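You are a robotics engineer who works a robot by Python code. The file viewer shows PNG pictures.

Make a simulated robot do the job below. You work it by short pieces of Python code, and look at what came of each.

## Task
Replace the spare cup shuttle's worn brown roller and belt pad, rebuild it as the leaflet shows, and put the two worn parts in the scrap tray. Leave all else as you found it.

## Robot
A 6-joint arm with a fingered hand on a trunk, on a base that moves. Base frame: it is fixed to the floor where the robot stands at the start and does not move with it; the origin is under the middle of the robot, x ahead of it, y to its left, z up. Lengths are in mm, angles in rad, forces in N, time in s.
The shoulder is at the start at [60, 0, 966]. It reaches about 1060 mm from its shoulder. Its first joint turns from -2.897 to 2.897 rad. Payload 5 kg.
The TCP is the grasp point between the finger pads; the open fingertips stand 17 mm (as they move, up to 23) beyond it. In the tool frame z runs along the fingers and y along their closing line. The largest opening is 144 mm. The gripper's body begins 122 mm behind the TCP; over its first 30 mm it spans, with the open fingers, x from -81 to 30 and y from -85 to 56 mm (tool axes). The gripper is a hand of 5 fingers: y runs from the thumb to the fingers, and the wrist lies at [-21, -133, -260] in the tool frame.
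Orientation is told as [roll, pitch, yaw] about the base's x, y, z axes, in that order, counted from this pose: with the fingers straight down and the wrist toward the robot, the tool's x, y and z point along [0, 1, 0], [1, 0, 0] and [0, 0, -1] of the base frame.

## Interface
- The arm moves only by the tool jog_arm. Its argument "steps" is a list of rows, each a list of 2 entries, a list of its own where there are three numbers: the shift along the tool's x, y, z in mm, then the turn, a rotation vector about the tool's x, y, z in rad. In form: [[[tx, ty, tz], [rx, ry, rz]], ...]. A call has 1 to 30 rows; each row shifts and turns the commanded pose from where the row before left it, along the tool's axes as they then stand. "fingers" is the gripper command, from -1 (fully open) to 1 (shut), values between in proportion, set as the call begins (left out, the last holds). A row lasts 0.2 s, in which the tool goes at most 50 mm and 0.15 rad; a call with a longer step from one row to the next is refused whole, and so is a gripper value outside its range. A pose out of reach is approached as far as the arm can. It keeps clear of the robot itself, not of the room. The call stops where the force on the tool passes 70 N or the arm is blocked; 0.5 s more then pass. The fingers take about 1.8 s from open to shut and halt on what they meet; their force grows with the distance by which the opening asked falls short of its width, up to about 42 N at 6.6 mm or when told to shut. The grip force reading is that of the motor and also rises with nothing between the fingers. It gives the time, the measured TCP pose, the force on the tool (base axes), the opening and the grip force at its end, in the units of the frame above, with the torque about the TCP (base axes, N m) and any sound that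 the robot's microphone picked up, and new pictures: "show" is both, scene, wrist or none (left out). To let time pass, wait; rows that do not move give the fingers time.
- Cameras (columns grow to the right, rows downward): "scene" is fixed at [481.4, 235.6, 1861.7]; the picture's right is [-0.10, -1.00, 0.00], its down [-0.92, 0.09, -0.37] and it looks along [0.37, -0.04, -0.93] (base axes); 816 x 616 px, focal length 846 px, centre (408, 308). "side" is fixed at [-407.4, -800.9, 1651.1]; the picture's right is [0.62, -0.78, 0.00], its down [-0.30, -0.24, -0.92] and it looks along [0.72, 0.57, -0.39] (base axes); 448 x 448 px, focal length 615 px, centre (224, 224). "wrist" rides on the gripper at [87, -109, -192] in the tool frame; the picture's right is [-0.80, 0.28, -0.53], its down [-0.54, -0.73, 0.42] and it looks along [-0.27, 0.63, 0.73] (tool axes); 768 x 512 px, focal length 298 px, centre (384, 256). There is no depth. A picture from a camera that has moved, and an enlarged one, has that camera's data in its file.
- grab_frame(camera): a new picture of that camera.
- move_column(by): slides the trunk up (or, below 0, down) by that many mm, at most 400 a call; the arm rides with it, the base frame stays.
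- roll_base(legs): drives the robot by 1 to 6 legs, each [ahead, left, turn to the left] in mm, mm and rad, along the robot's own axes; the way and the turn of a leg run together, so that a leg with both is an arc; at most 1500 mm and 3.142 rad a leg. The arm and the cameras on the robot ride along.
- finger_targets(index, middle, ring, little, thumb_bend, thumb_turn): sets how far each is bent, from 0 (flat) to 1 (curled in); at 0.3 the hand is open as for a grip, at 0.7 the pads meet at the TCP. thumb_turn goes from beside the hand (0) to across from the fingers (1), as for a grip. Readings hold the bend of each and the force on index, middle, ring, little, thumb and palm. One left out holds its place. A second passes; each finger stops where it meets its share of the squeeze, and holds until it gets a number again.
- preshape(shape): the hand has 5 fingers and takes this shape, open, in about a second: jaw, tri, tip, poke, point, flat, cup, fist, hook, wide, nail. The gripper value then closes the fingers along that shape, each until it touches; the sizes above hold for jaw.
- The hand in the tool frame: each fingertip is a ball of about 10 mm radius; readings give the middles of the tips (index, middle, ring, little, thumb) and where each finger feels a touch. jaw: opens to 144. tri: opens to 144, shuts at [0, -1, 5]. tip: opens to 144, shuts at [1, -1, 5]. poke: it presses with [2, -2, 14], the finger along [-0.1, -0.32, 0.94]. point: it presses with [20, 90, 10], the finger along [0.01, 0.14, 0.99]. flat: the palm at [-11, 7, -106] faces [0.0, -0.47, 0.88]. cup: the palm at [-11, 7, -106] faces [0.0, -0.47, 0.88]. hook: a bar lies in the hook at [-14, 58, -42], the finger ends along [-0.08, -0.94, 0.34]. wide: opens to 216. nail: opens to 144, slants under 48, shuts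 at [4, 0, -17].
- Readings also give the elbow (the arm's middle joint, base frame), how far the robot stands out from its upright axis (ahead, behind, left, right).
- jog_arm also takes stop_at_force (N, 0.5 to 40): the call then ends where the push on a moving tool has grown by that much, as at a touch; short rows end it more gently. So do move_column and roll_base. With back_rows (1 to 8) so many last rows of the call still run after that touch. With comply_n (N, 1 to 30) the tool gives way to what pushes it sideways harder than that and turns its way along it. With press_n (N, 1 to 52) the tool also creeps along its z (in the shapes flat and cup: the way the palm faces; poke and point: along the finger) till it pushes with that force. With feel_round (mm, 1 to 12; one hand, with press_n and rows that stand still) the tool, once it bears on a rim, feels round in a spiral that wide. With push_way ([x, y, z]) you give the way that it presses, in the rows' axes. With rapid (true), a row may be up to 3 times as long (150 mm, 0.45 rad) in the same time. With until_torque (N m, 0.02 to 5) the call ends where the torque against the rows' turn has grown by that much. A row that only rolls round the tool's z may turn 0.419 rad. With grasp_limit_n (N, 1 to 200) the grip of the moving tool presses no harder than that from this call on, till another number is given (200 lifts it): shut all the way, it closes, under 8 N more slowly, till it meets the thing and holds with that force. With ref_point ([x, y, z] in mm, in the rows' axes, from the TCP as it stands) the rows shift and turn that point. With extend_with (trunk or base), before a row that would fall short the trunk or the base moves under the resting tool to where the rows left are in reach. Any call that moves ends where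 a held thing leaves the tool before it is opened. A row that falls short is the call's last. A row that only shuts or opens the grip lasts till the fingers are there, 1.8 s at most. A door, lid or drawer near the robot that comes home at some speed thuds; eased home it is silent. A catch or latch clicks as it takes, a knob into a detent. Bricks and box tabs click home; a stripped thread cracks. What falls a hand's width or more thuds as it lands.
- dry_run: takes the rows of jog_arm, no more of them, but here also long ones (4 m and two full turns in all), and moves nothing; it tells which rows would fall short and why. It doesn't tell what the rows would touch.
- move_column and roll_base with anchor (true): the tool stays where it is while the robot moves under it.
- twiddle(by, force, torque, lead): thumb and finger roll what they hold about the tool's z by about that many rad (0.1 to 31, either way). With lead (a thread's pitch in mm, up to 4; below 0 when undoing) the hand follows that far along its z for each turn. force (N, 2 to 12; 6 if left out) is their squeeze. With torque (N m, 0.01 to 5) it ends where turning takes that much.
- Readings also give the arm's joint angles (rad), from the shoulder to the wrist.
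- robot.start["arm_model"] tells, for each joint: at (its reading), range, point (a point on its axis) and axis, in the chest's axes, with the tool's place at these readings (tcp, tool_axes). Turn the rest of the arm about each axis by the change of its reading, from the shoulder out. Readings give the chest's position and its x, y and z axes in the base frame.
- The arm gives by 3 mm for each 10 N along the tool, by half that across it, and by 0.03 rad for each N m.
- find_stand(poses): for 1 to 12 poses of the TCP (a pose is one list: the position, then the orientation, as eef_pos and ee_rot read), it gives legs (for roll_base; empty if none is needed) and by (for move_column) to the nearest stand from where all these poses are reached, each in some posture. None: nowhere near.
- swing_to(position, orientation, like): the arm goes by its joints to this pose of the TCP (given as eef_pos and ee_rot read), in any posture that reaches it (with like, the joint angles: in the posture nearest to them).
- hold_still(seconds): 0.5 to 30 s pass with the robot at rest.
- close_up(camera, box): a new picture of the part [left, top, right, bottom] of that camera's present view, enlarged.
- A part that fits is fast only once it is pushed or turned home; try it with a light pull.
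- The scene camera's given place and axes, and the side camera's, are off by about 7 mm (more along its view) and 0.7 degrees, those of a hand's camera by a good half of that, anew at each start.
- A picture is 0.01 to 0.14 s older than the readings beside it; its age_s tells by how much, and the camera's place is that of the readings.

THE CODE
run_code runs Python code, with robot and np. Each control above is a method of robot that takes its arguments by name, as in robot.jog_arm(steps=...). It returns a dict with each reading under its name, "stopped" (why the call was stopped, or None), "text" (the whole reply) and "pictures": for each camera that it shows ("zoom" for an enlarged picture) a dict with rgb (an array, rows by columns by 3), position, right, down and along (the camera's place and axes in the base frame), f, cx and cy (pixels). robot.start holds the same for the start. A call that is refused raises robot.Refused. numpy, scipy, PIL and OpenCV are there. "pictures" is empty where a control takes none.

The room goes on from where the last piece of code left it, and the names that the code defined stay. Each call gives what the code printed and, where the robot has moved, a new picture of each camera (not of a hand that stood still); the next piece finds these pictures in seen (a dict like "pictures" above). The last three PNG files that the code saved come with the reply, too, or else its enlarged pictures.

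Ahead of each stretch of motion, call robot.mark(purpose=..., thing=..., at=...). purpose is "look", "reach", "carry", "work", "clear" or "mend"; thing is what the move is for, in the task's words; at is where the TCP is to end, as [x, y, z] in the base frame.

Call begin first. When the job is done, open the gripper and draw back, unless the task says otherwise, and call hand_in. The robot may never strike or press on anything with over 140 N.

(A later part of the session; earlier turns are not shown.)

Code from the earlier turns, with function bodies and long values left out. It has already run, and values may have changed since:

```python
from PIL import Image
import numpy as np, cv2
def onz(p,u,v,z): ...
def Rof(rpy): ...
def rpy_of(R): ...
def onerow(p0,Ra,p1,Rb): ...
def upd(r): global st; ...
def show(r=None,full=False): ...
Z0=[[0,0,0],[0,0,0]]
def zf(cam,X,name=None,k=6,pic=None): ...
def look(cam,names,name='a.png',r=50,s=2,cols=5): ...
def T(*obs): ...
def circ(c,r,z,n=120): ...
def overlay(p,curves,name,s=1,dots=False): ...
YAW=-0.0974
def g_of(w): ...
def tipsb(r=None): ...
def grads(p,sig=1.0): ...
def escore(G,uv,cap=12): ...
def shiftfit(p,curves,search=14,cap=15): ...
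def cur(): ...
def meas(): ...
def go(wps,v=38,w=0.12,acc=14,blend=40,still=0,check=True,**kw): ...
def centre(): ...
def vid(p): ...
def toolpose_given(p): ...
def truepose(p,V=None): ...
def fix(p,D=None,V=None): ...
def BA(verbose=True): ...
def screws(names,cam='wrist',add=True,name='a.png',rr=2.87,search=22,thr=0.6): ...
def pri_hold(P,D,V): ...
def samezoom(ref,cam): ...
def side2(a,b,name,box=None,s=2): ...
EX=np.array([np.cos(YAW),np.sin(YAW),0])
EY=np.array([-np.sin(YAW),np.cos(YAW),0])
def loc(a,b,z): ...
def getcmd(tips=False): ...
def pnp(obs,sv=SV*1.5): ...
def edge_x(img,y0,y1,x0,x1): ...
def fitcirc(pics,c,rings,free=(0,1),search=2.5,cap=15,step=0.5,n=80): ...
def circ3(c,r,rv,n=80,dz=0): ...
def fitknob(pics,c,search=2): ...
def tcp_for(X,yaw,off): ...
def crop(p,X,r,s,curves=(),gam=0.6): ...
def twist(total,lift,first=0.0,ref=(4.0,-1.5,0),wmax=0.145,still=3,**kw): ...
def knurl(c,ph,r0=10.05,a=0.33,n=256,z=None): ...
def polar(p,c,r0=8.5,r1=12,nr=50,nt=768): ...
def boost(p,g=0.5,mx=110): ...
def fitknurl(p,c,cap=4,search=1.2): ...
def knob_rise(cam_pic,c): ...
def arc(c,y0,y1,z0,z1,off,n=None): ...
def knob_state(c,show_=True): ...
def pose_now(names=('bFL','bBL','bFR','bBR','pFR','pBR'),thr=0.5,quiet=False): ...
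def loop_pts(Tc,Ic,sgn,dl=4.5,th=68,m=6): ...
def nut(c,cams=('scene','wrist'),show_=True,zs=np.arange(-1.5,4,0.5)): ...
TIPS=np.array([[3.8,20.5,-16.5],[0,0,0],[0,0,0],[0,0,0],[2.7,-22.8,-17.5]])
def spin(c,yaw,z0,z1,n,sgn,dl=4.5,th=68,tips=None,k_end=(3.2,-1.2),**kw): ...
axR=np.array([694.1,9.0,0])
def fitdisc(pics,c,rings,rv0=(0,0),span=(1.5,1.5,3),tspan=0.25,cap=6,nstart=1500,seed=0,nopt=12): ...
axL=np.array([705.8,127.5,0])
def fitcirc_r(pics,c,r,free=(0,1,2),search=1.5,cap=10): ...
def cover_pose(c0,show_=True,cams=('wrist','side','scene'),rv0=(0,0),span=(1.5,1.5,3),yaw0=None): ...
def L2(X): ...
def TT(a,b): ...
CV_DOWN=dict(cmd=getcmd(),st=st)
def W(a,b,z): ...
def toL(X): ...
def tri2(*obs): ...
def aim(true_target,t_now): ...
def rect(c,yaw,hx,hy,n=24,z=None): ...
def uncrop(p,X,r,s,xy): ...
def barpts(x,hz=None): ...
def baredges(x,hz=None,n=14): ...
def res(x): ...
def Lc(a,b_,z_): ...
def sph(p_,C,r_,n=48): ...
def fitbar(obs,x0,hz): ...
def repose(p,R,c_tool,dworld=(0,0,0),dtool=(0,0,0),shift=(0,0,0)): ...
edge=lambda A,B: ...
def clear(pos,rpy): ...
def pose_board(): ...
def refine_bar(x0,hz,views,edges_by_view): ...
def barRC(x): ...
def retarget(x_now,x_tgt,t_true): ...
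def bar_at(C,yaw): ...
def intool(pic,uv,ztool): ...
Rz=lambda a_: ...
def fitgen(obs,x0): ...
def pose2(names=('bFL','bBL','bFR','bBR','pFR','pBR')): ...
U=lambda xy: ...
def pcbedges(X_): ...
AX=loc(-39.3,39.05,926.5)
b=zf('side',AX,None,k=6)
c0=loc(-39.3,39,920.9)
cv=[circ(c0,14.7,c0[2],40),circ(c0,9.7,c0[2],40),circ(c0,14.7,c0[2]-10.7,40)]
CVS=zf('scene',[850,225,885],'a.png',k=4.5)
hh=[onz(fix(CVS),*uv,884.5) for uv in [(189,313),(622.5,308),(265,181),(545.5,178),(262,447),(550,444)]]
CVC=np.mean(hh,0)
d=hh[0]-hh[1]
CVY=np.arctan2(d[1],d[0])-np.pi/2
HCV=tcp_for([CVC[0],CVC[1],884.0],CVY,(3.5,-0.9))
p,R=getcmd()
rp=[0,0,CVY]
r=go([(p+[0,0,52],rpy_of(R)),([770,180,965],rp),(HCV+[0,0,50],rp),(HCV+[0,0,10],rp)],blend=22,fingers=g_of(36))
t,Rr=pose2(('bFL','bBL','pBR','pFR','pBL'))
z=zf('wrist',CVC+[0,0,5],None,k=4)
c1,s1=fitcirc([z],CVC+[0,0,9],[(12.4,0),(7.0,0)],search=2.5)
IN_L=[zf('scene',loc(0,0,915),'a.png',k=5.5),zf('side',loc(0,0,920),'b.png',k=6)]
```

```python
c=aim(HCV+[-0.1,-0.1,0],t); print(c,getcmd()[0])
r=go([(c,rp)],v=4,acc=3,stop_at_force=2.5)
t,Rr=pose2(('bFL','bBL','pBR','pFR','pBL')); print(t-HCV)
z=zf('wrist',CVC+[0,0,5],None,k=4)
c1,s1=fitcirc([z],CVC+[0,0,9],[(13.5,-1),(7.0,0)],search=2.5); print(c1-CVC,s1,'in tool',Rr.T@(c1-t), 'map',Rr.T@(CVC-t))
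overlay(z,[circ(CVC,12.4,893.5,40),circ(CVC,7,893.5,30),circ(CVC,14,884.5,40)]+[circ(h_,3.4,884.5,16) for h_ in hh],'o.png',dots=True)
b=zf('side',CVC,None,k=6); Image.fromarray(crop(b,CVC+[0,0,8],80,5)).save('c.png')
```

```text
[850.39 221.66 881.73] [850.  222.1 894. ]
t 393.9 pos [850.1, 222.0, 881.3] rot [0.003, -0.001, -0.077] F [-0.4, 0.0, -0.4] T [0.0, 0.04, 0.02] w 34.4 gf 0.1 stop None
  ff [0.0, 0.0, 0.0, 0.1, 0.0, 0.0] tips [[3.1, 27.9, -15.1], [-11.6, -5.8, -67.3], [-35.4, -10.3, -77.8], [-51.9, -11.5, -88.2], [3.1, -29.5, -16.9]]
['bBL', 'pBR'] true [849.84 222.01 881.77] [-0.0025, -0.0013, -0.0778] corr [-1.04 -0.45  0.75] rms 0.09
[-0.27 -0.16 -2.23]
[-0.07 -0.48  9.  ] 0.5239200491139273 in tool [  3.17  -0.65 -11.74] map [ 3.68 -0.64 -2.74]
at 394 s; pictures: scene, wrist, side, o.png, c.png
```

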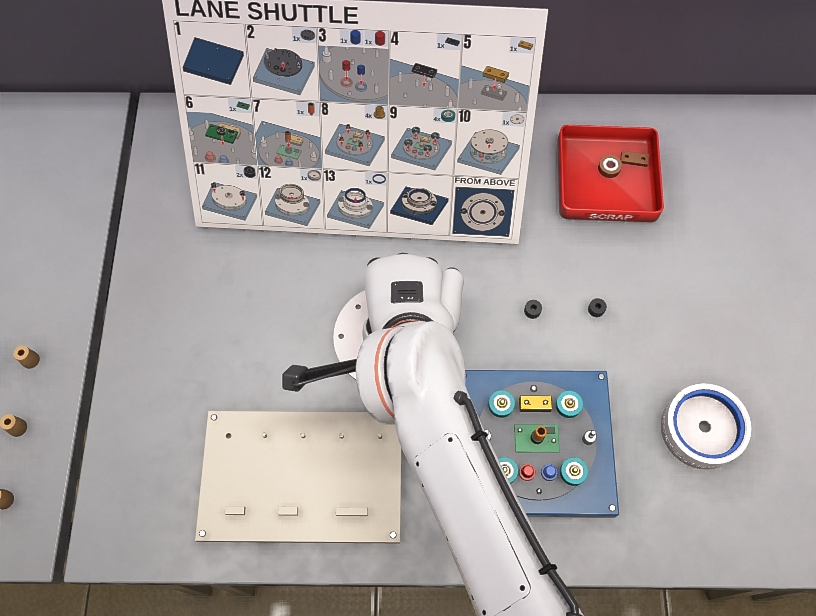

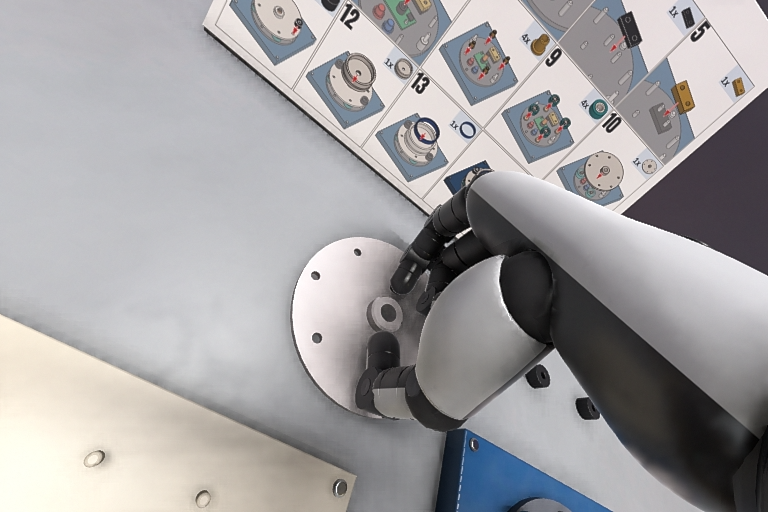

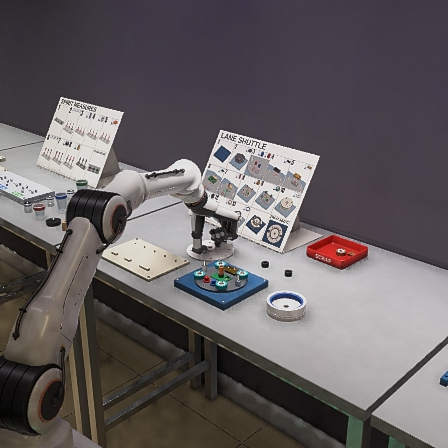

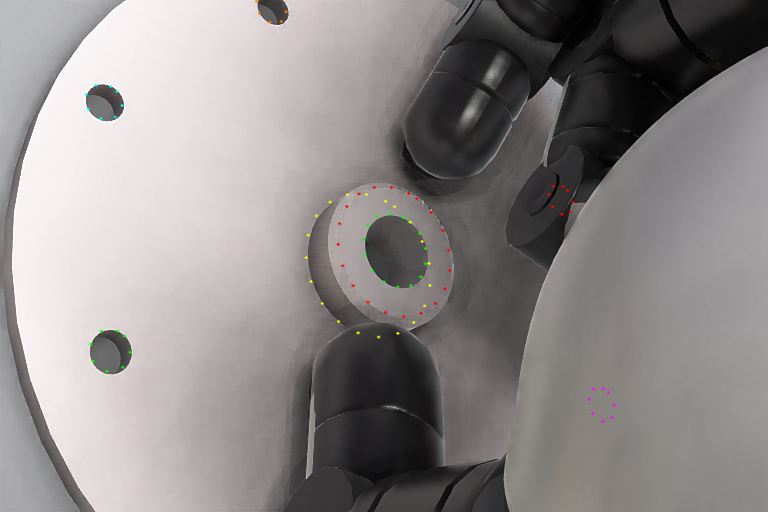

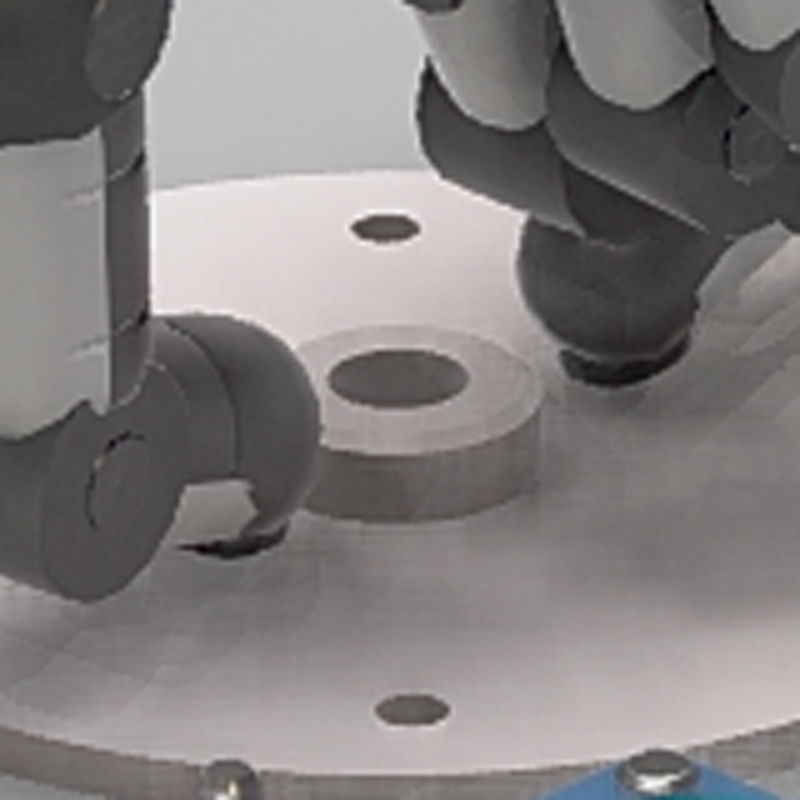

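```python
p,R=getcmd()
r=upd(robot.jog_arm(steps=[onerow(p,R,p+[0,0,1.6],R)]+[Z0]*8,fingers=1.0,grasp_limit_n=15)); show(r); print(r.get('touch'))
t,Rr=pose2(('bFL','bBL','pBR','pFR','pBL')); print('cover top in tool',Rr.T@(CVC-t))
robot.mark(purpose='carry',thing='cover',at=[float(x) for x in loc(0.7,-3.5,927)])
p,R=getcmd()
r=go([(p+[0,0,14],rp)],v=4,acc=2); print(r.get('touch'))
t,Rr=pose2(('bFL','bBL','pBR','pFR','pBL'))
cc,tl,yw=cover_pose(t+Rr@np.array([3.5,-1,-1]),cams=('wrist','side'),yaw0=CVY); print('in tool',Rr.T@(cc-t))
```

```text
t 396.2 pos [850.6, 221.7, 884.4] rot [0.003, -0.001, -0.077] F [0.5, 0.0, 1.0] T [0.03, -0.02, 0.04] w 15.8 gf 15.1 stop None
  ff [12.8, 0.0, 0.1, 0.0, 12.7, 0.0] tips [[3.6, 16.3, -14.8], [-12.4, -4.1, -80.3], [-34.3, -7.0, -91.4], [-52.1, -7.6, -97.3], [3.5, -24.1, -16.6]]
[[5.1, 10.7, -5.9], None, None, None, [5.3, -16.7, -5.3]]
['bBL', 'pBR'] true [850.71 222.18 884.74] [-0.0006, -0.0029, -0.0776] corr [-0.45 -0.4   0.23] rms 0.07
cover top in tool [ 3.44 -1.49  0.23]
t 397.7 pos [850.4, 222.9, 897.6] rot [0.003, -0.001, -0.077] F [-0.6, -0.5, -0.8] T [0.0, -0.01, 0.05] w 15.4 gf 15.3 stop None
  ff [13.2, 0.0, 0.1, 0.0, 13.3, 0.1] tips [[3.6, 16.3, -14.8], [-11.7, -3.0, -82.8], [-36.3, -5.8, -93.2], [-52.5, -8.0, -100.0], [3.5, -24.1, -16.6]]
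[[6.0, 11.3, -6.2], None, None, None, [5.9, -17.1, -6.3]]
['bBL', 'pBR'] true [850.13 222.   898.95] [0.0, -0.0025, -0.0782] corr [ 0.14 -1.13  0.07] rms 0.07
cover [846.58 226.81 899.75] tilt [-0.004, -0.002] yaw -0.0784 7.91
in tool [ 4.51 -3.91 -0.81]
at 398 s; pictures: scene, wrist, side, a.png, b.png
```

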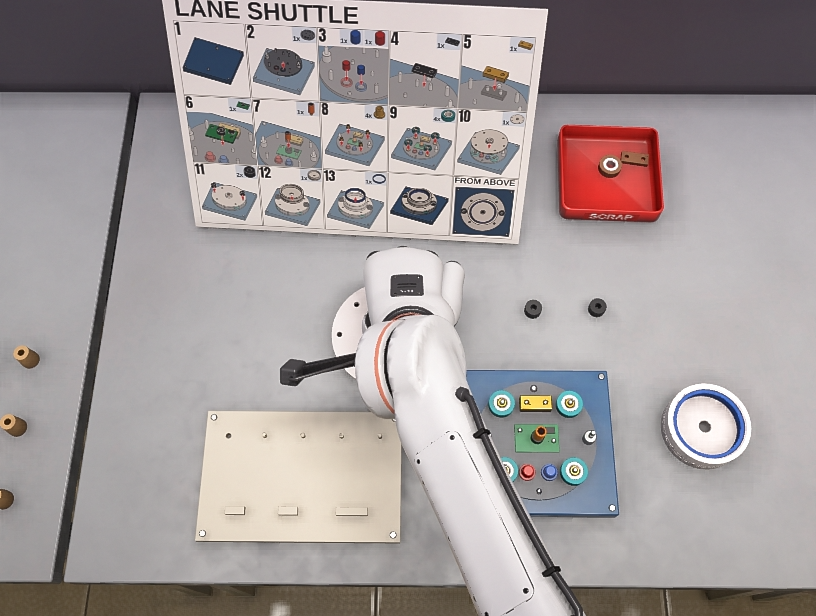

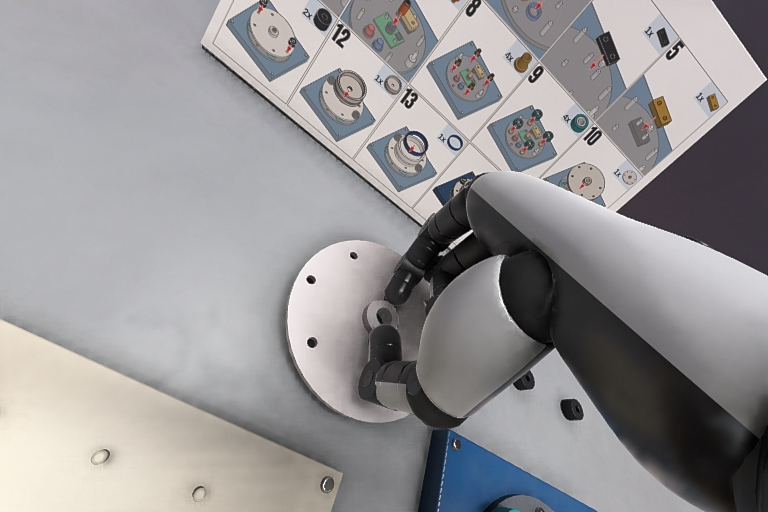

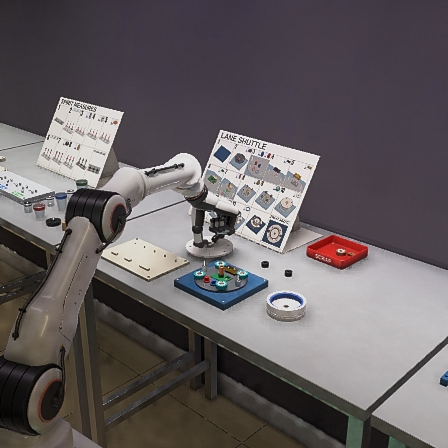

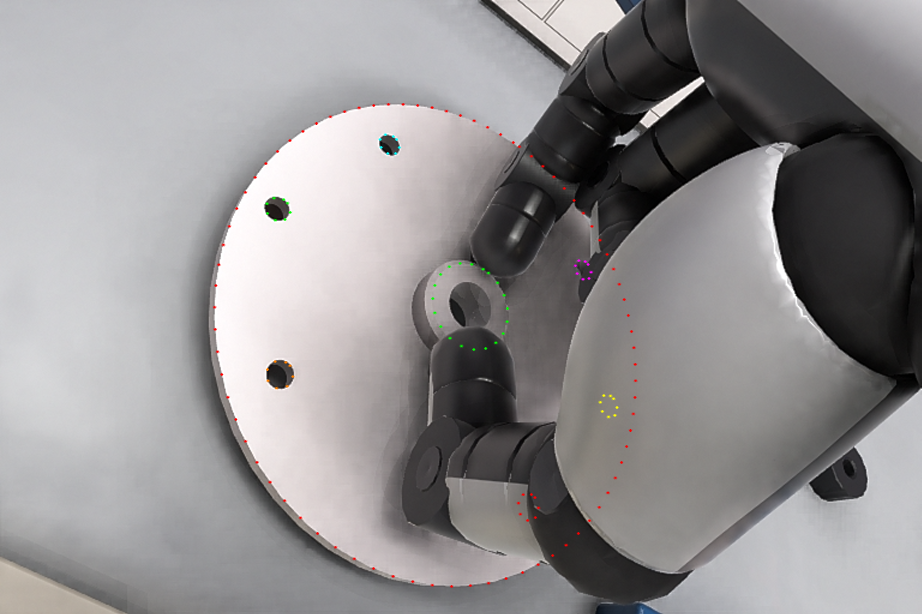

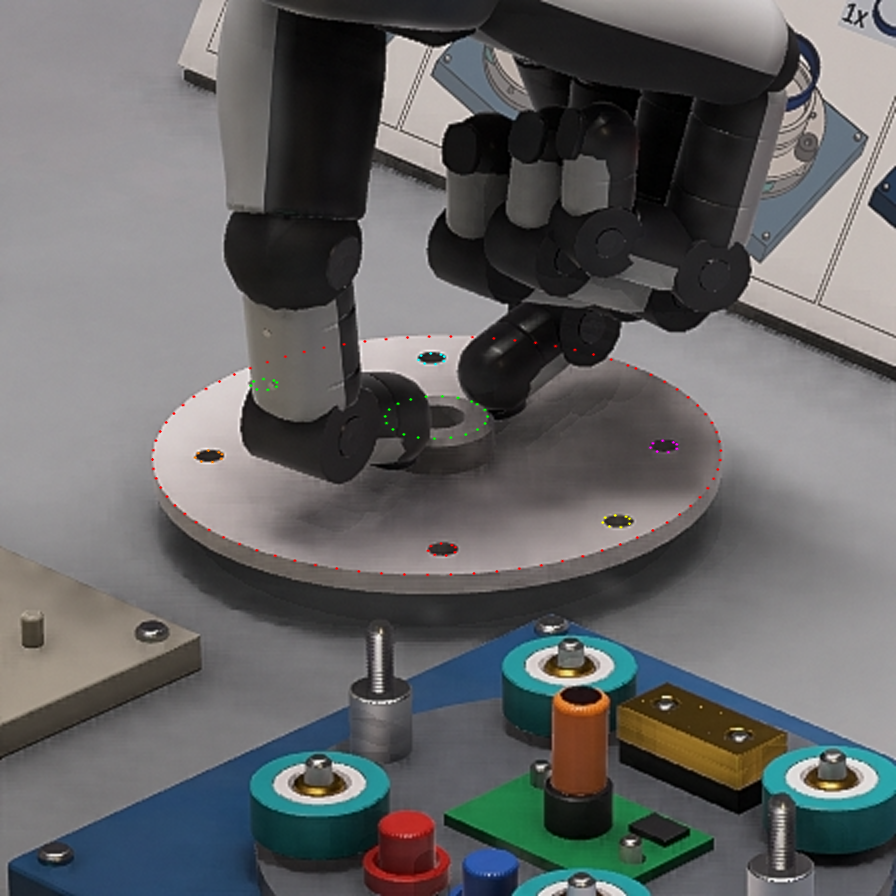

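```python
CT=Rr.T@(cc-t); dy=yw-rpy_of(Rr)[2]
a=IN_L[0]
sc_,s=fitcirc(IN_L,loc(0,-0.5,941.2),[(4.6,0)],free=(0,1,2),search=2,step=0.25); print('sensor',toL(sc_),s)
sc2,s=fitcirc([a],loc(0,-0.5,939.9),[(6.25,0)],search=2,step=0.25); print('sensor rim',toL(sc2),s)
TG=loc(-0.1,-0.35,948.8); YCV=YAW+0.0016-dy
H=TG-Rof([0,0,YCV])@CT
p,R=getcmd()
r=go([(p+[0,0,72],rpy_of(R)),(H+[0,0,24],[0,0,YCV]),(H,[0,0,YCV])],v=22,acc=6,blend=20); print(r.get('touch'))
t,Rr=pose2(); print(toL(t))
cc,tl,yw=cover_pose(t+Rr@CT,cams=('scene','wrist','side')); print(toL(cc),yw-YAW,'in tool',Rr.T@(cc-t))
```

```text
sensor [  0.3   -1.03 941.13] 0.9333257125910539
sensor rim [  0.16  -0.94 939.9 ] 0.5945493363545419
t 401.5 pos [703.5, 63.7, 947.9] rot [-0.002, 0.003, -0.093] F [-0.2, 0.1, -1.8] T [0.02, -0.01, -0.03] w 15.3 gf 15.0 stop None
  ff [13.2, 0.1, 0.0, 0.1, 13.2, 0.0] tips [[3.6, 16.3, -14.8], [-11.7, -3.0, -82.8], [-36.3, -5.8, -93.2], [-52.5, -8.0, -100.0], [3.5, -24.1, -16.6]]
[[6.2, 10.5, -6.5], None, None, None, [5.9, -16.6, -6.7]]
['bFL', 'bBL', 'bFR', 'pFR', 'pBR'] true [703.47  63.75 948.22] [-0.0062, 0.004, -0.0918] corr [-0.43  0.03 -0.05] rms 0.68
[  3.77  -4.22 948.22]
cover [700.16  68.69 948.45] tilt [-0.001, 0.003] yaw -0.094 10.37
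[  0.     0.37 948.45] 0.003414016616045415 in tool [ 4.62 -3.75 -0.24]
at 402 s; pictures: scene, wrist, side, a.png, b.png, c.png
```

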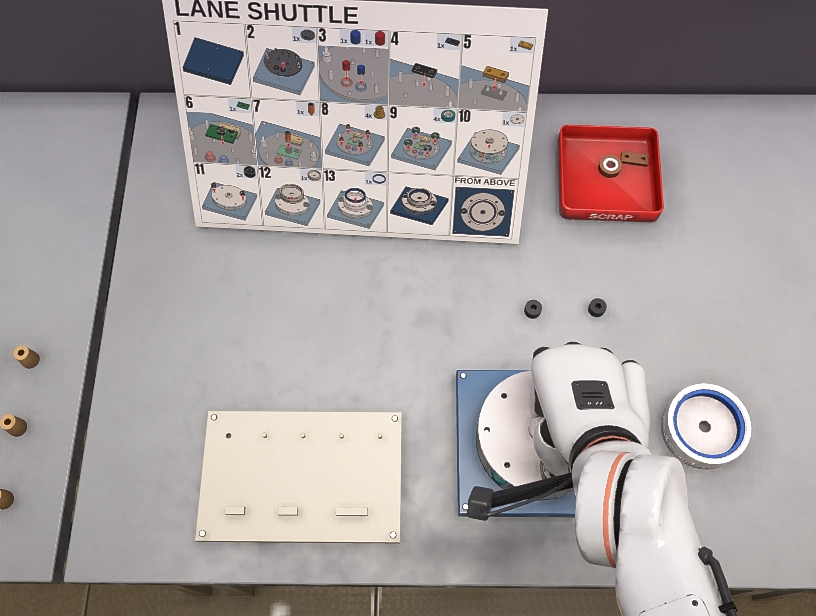

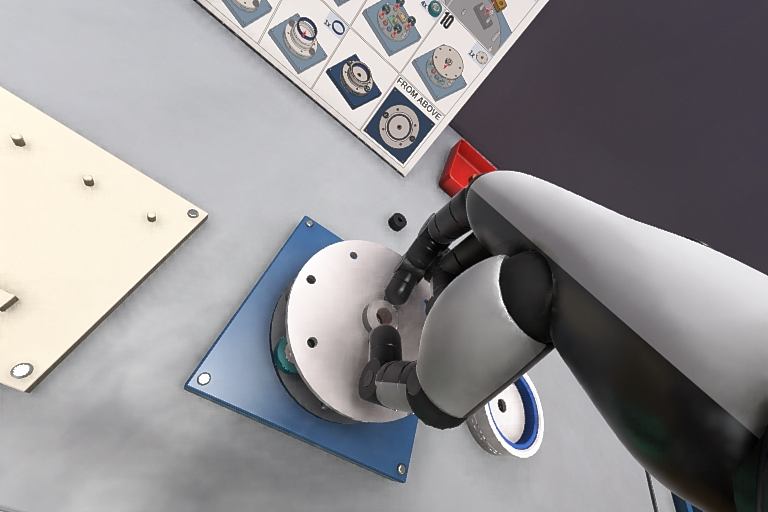

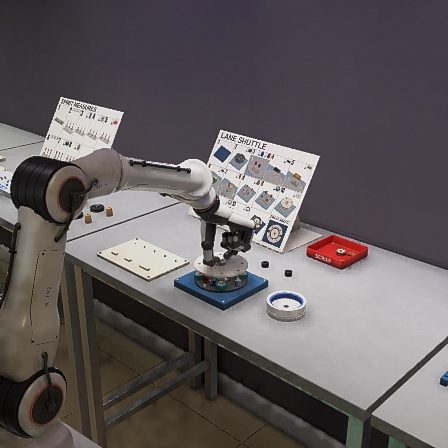

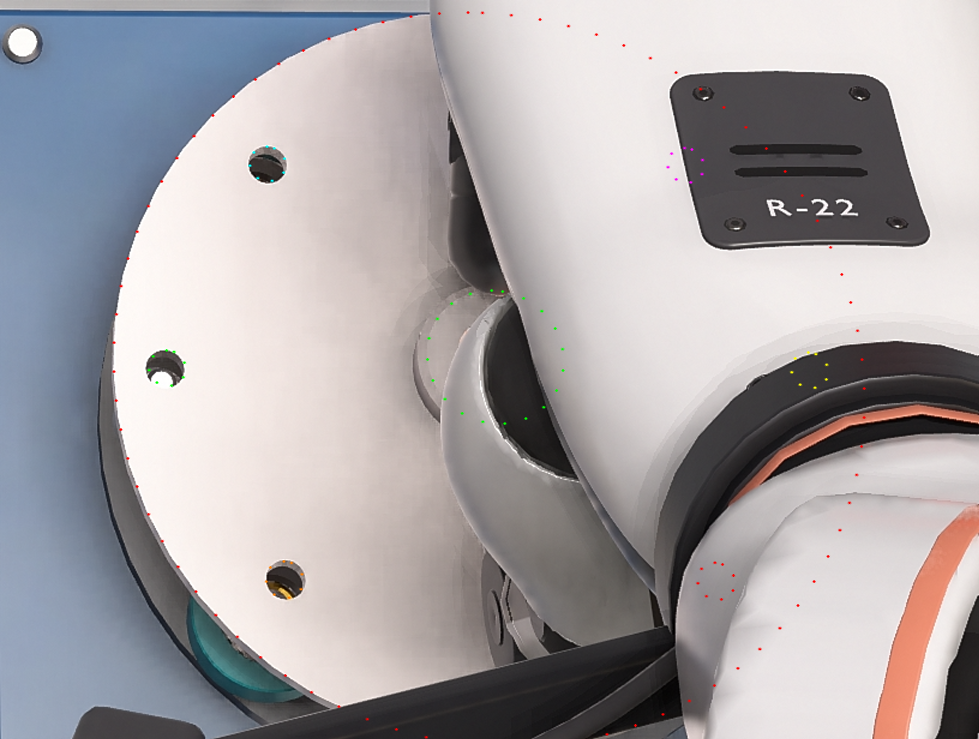

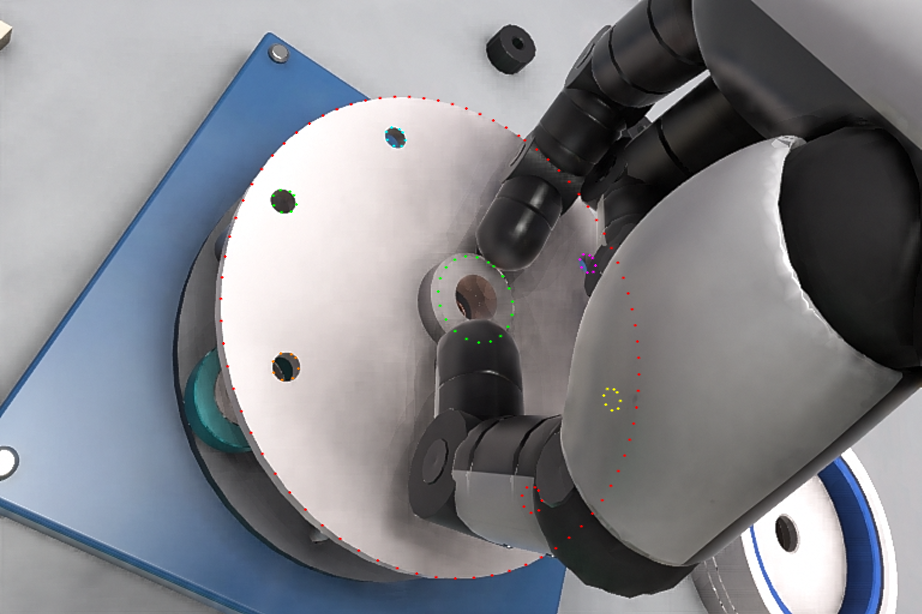

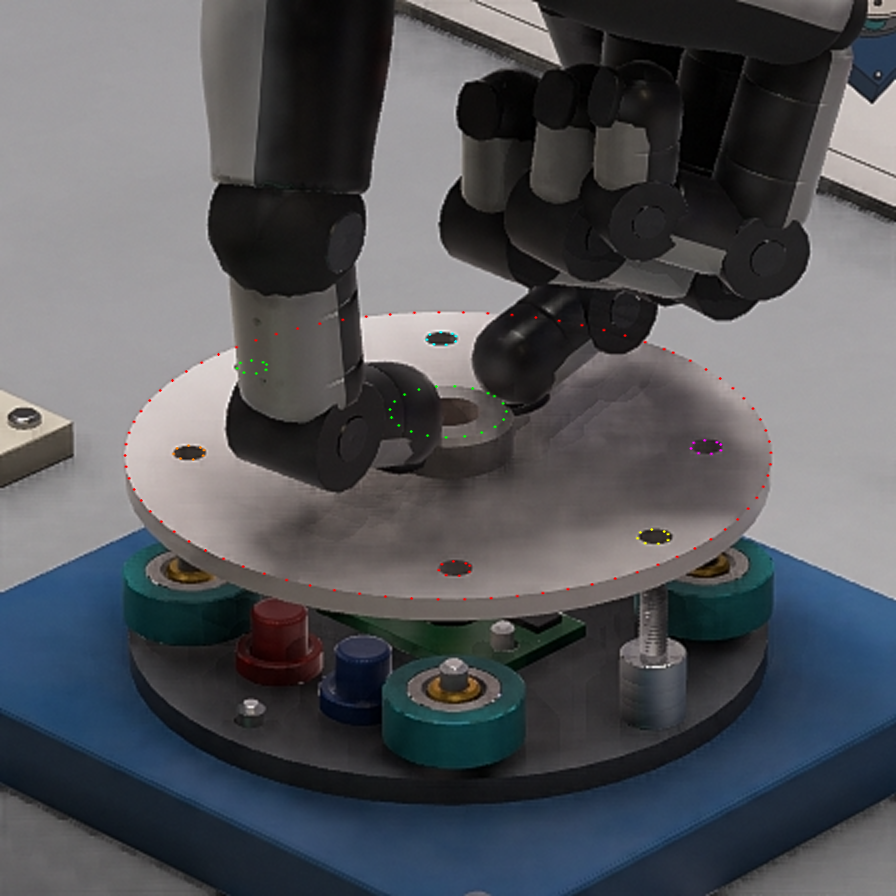

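```python
p,R=getcmd(); rp=rpy_of(R)
q=p-EY*0.5-EX*0.05
robot.mark(purpose='work',thing='cover',at=[float(q[0]),float(q[1]),927])
r=go([(q+[0,0,-1.2],rp),(q+[0,0,-11],rp)],v=1.8,acc=1.8,blend=0.3,stop_at_force=3.0); print(r.get('touch'))
t,Rr=pose2(); print(toL(t))
cc,tl,yw=cover_pose(t+Rr@CT,cams=('scene','wrist','side')); print(toL(cc),yw-YAW,'in tool',Rr.T@(cc-t))
```

```text
t 403.2 pos [703.4, 63.3, 936.9] rot [-0.004, 0.003, -0.093] F [-0.3, 1.0, -0.7] T [0.02, 0.01, 0.0] w 15.3 gf 14.9 stop None
  ff [13.3, 0.0, 0.1, 0.0, 13.0, 0.1] tips [[3.6, 16.3, -14.8], [-11.7, -3.0, -82.8], [-36.3, -5.8, -93.2], [-52.5, -8.0, -100.0], [3.5, -24.1, -16.6]]
[[6.3, 10.3, -6.6], None, None, None, [5.3, -16.7, -6.1]]
['bFL', 'bBL', 'bFR', 'pFR', 'pBR'] true [703.41  62.78 938.28] [-0.0045, 0.0031, -0.0923] corr [-0.83 -0.14  0.19] rms 0.81
[  3.81  -5.19 938.28]
cover [700.17  67.75 938.85] tilt [-0.0, 0.005] yaw -0.0928 10.56
[  0.1   -0.56 938.85] 0.004648364529930213 in tool [ 4.65 -3.69 -0.58]
at 403 s; pictures: scene, wrist, side, a.png, b.png, c.png
```

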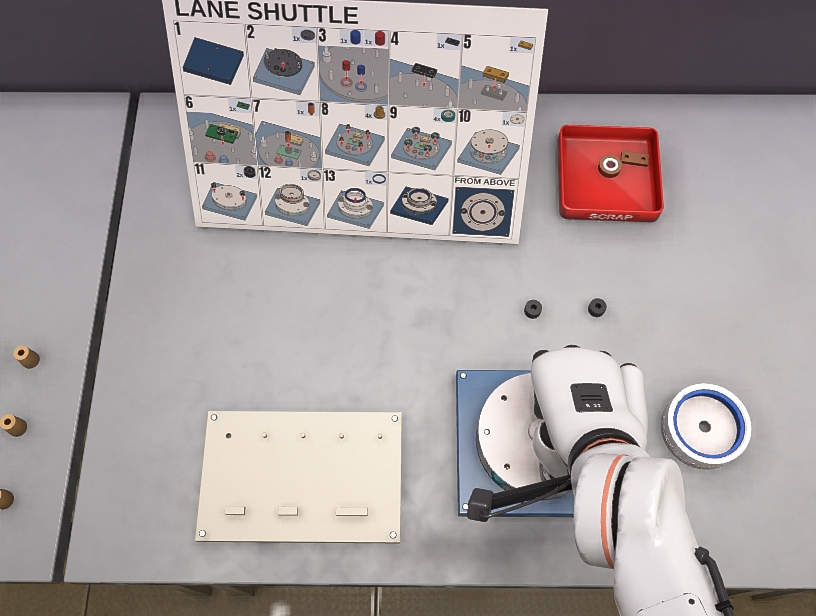

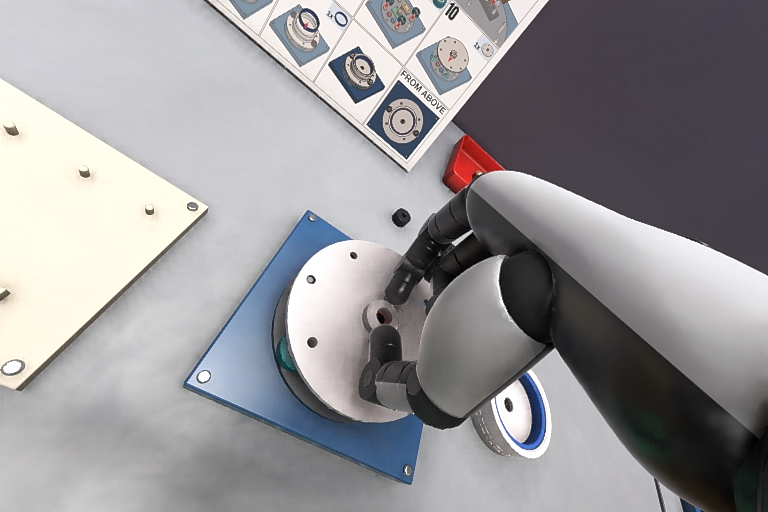

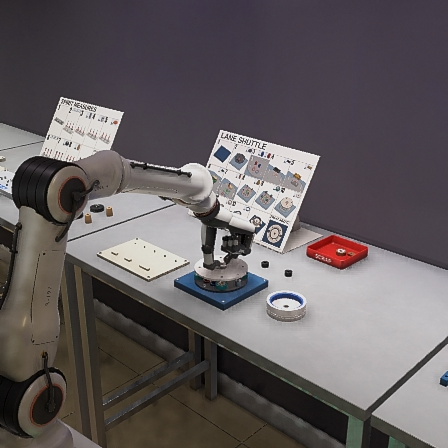

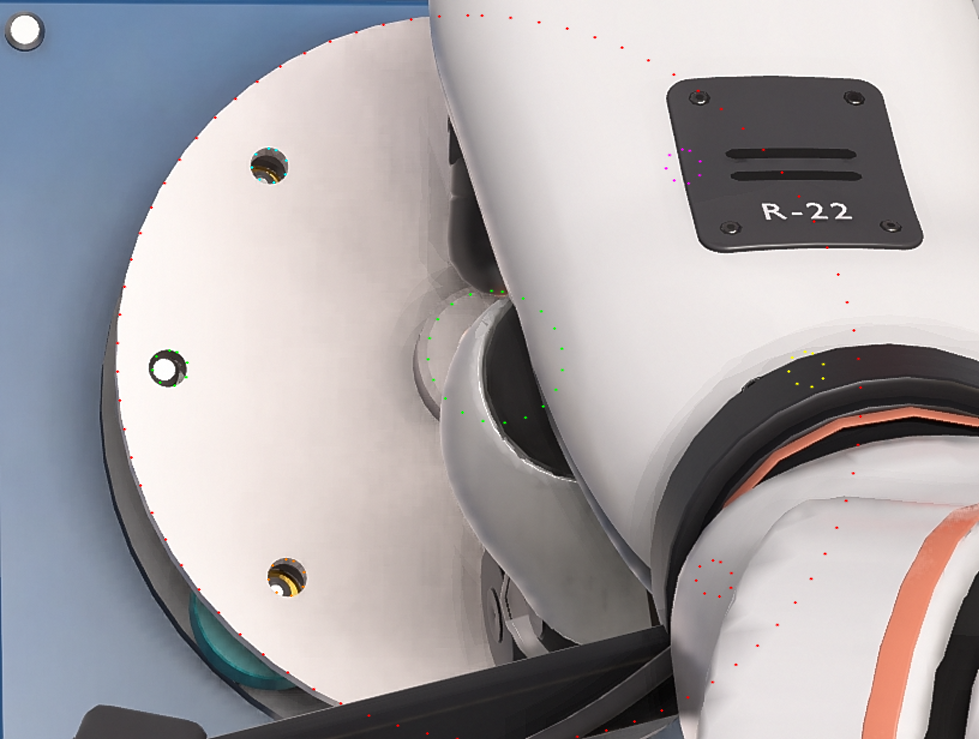

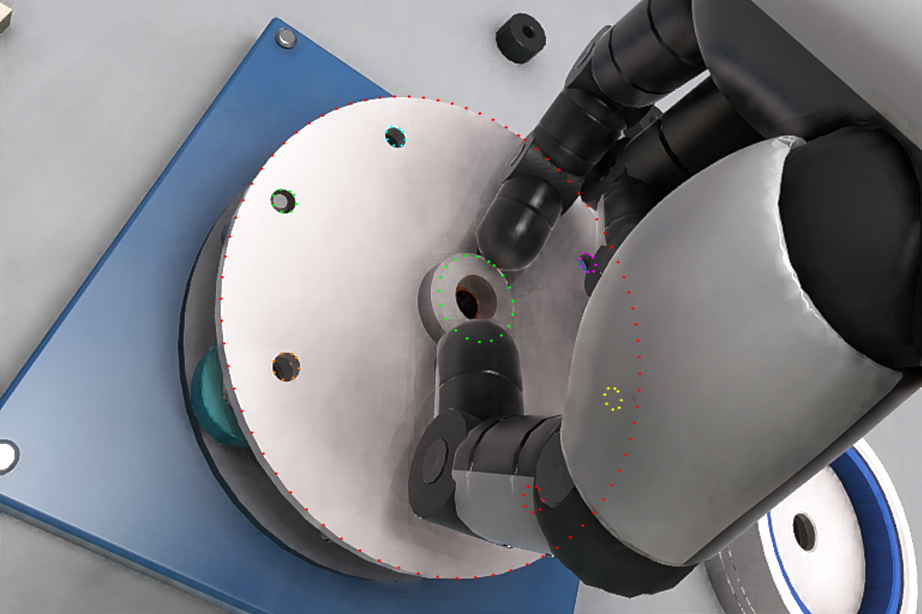

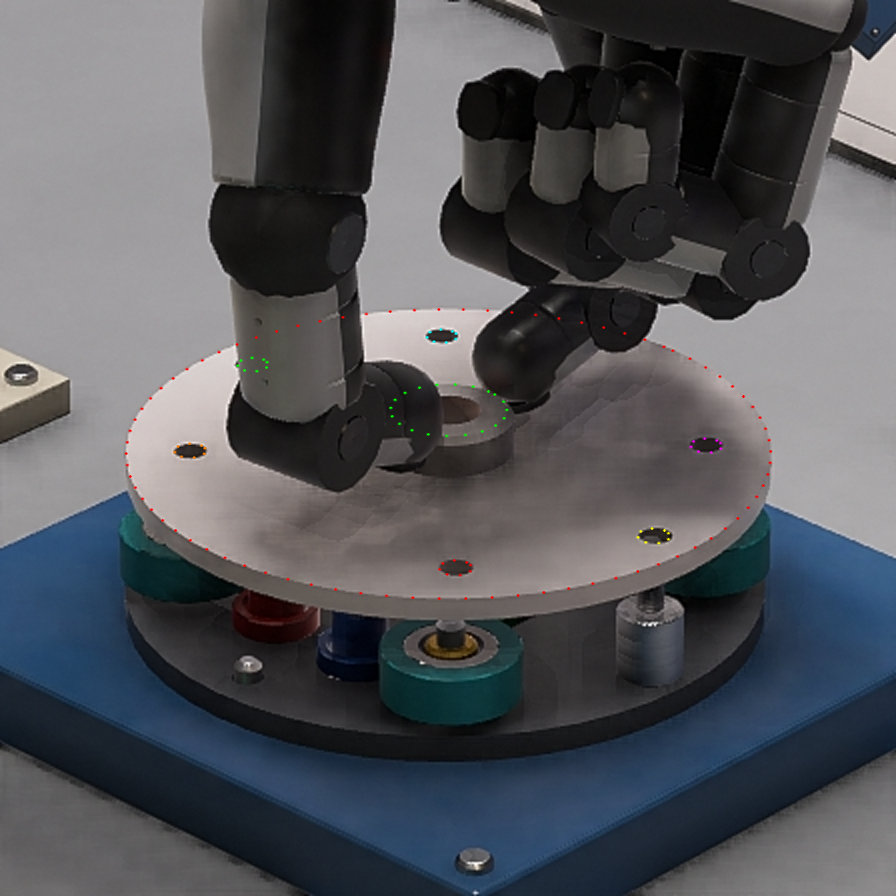

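```python
p,R=getcmd()
q=p+EY*0.2-EX*0.1
r=go([(q+[0,0,-14],rp)],v=2.0,acc=2,stop_at_force=4.5); print(r.get('touch'),getcmd()[0])
t,Rr=pose2(); print(toL(t))
cc,tl,yw=cover_pose(t+Rr@CT,cams=('scene','wrist','side')); print(toL(cc),yw-YAW,'in tool',Rr.T@(cc-t))
```

```text
t 405.6 pos [702.7, 62.9, 926.0] rot [-0.003, 0.001, -0.092] F [-0.3, 0.8, 0.4] T [-0.01, -0.08, -0.03] w 14.9 gf 15.2 stop stopped in row 8: the force on the tool changed by as much as was asked; the commanded pose now lies on the row's line, as far along as the tool got
  ff [14.4, 0.1, 0.1, 0.0, 14.1, 0.0] tips [[3.6, 16.3, -14.8], [-11.7, -3.0, -82.8], [-36.3, -5.8, -93.2], [-52.5, -8.0, -100.0], [3.5, -24.1, -16.6]]
[[6.0, 11.2, -5.9], None, None, None, [5.9, -17.3, -6.4]] [703.4   62.55 925.  ]
['bFL', 'bBL', 'bFR', 'pBR'] true [703.37  63.02 926.53] [-0.004, 0.0018, -0.0926] corr [0.21 0.08 0.12] rms 0.55
[  3.75  -4.96 926.53]
cover [700.18  68.19 927.2 ] tilt [0.003, 0.016] yaw -0.0961 10.48
[  0.06  -0.12 927.2 ] 0.0013041982879973824 in tool [ 4.85 -3.66 -0.68]
at 406 s; pictures: scene, wrist, side, a.png, b.png, c.png
```

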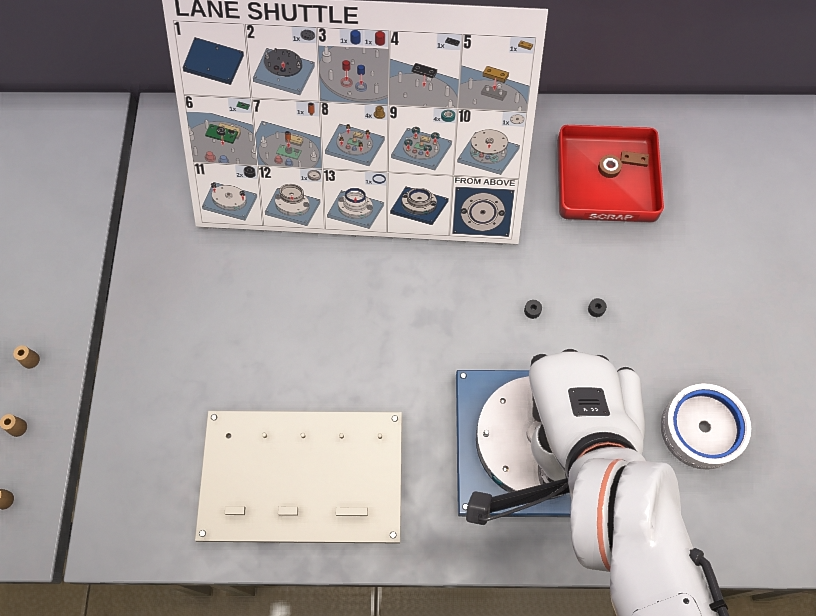

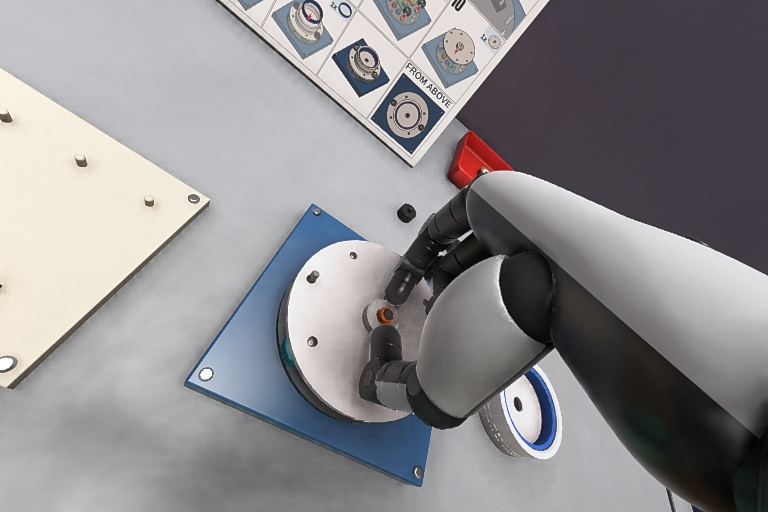

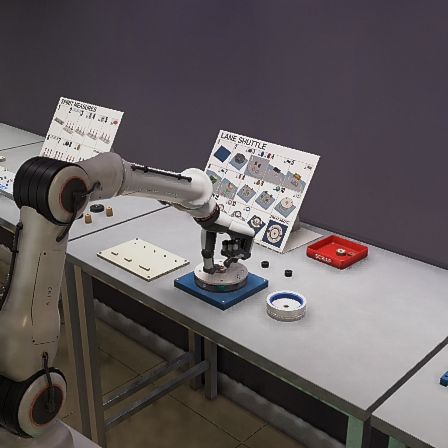

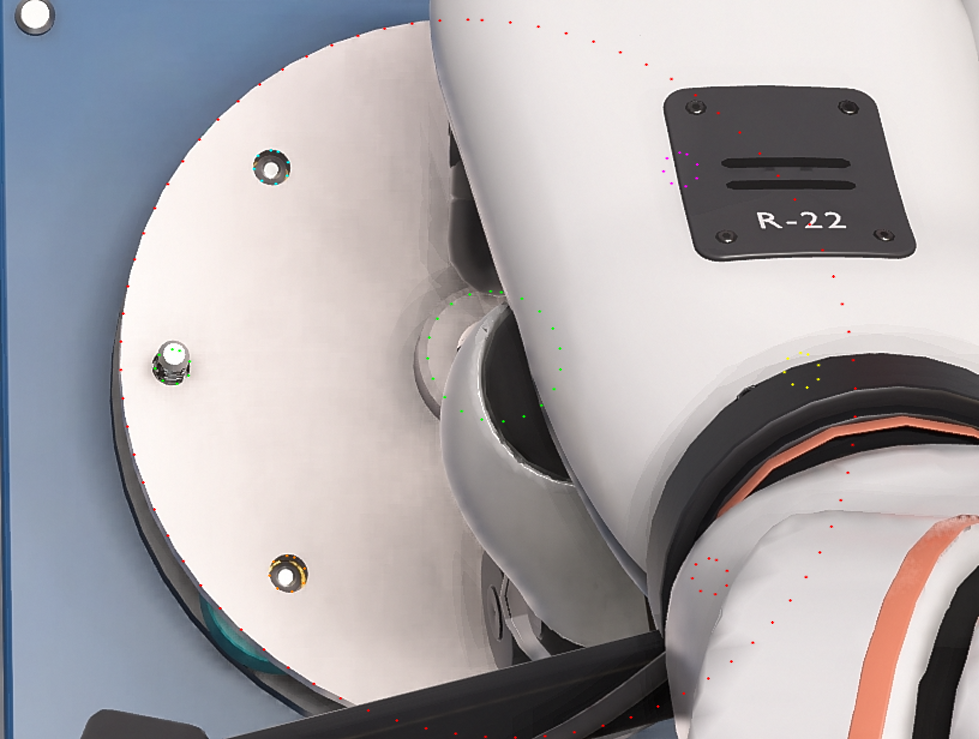

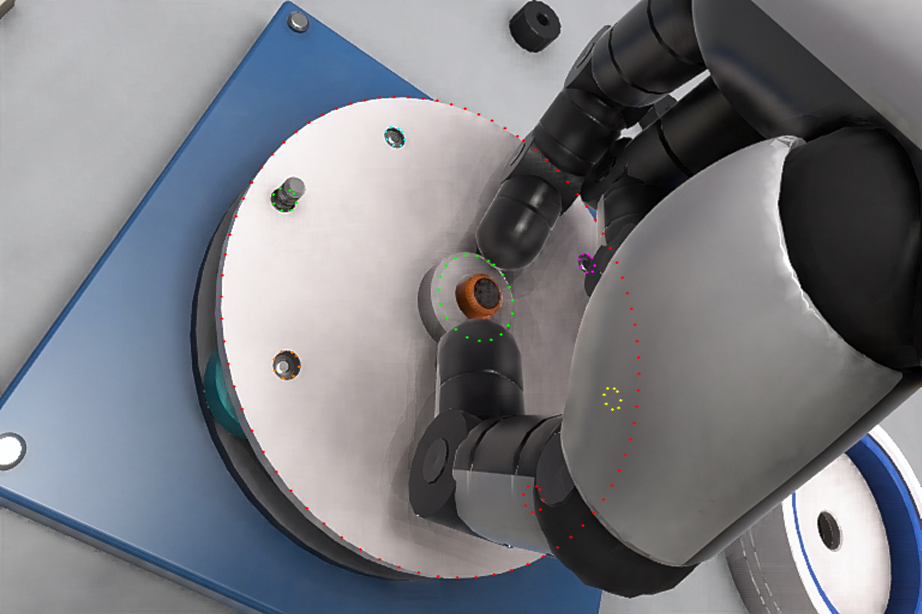

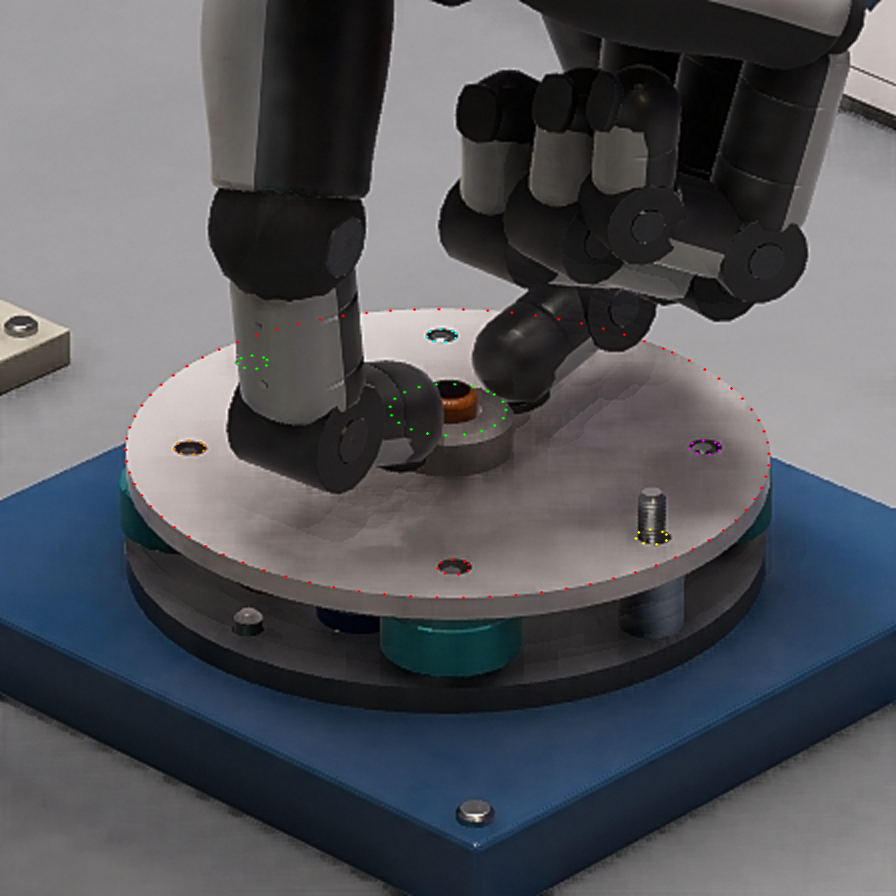

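```python
robot.mark(purpose='clear',thing='cover',at=[703,63,960])
r=upd(robot.jog_arm(steps=[Z0]*4,fingers=g_of(30))); show(r)
t,Rr=pose2(); print(toL(t))
cc,tl,yw=cover_pose(loc(0,0,927),cams=('scene','wrist','side'),show_=False); print(toL(cc),yw-YAW)
print(TIPS, axR, axL)
NS=zf('scene',[865,5,890],'a.png',k=6)
```

```text
t 407.4 pos [702.7, 62.8, 925.7] rot [-0.003, 0.004, -0.092] F [-1.1, -0.7, -1.0] T [0.01, 0.04, 0.01] w 31.3 gf 0.0 stop None
  ff [0.0, 0.0, 0.0, 0.0, 0.1, 0.1] tips [[2.9, 25.8, -16.0], [-12.2, -5.0, -68.6], [-34.5, -10.9, -77.6], [-52.5, -12.1, -88.1], [3.5, -26.3, -17.9]]
['bFL', 'bBL', 'bFR', 'pBR'] true [703.4   62.89 926.26] [-0.0042, 0.004, -0.0924] corr [0.16 0.04 0.19] rms 0.53
[  3.79  -5.09 926.26]
cover [700.14  67.98 927.01] tilt [0.002, 0.003] yaw -0.0963 10.27
[  0.05  -0.33 927.01] 0.0011112892644237898
[[  3.8  20.5 -16.5]
 [  0.    0.    0. ]
 [  0.    0.    0. ]
 [  0.    0.    0. ]
 [  2.7 -22.8 -17.5]] [694.1   9.    0. ] [705.8 127.5   0. ]
at 407 s; pictures: scene, wrist, side, a.png
```

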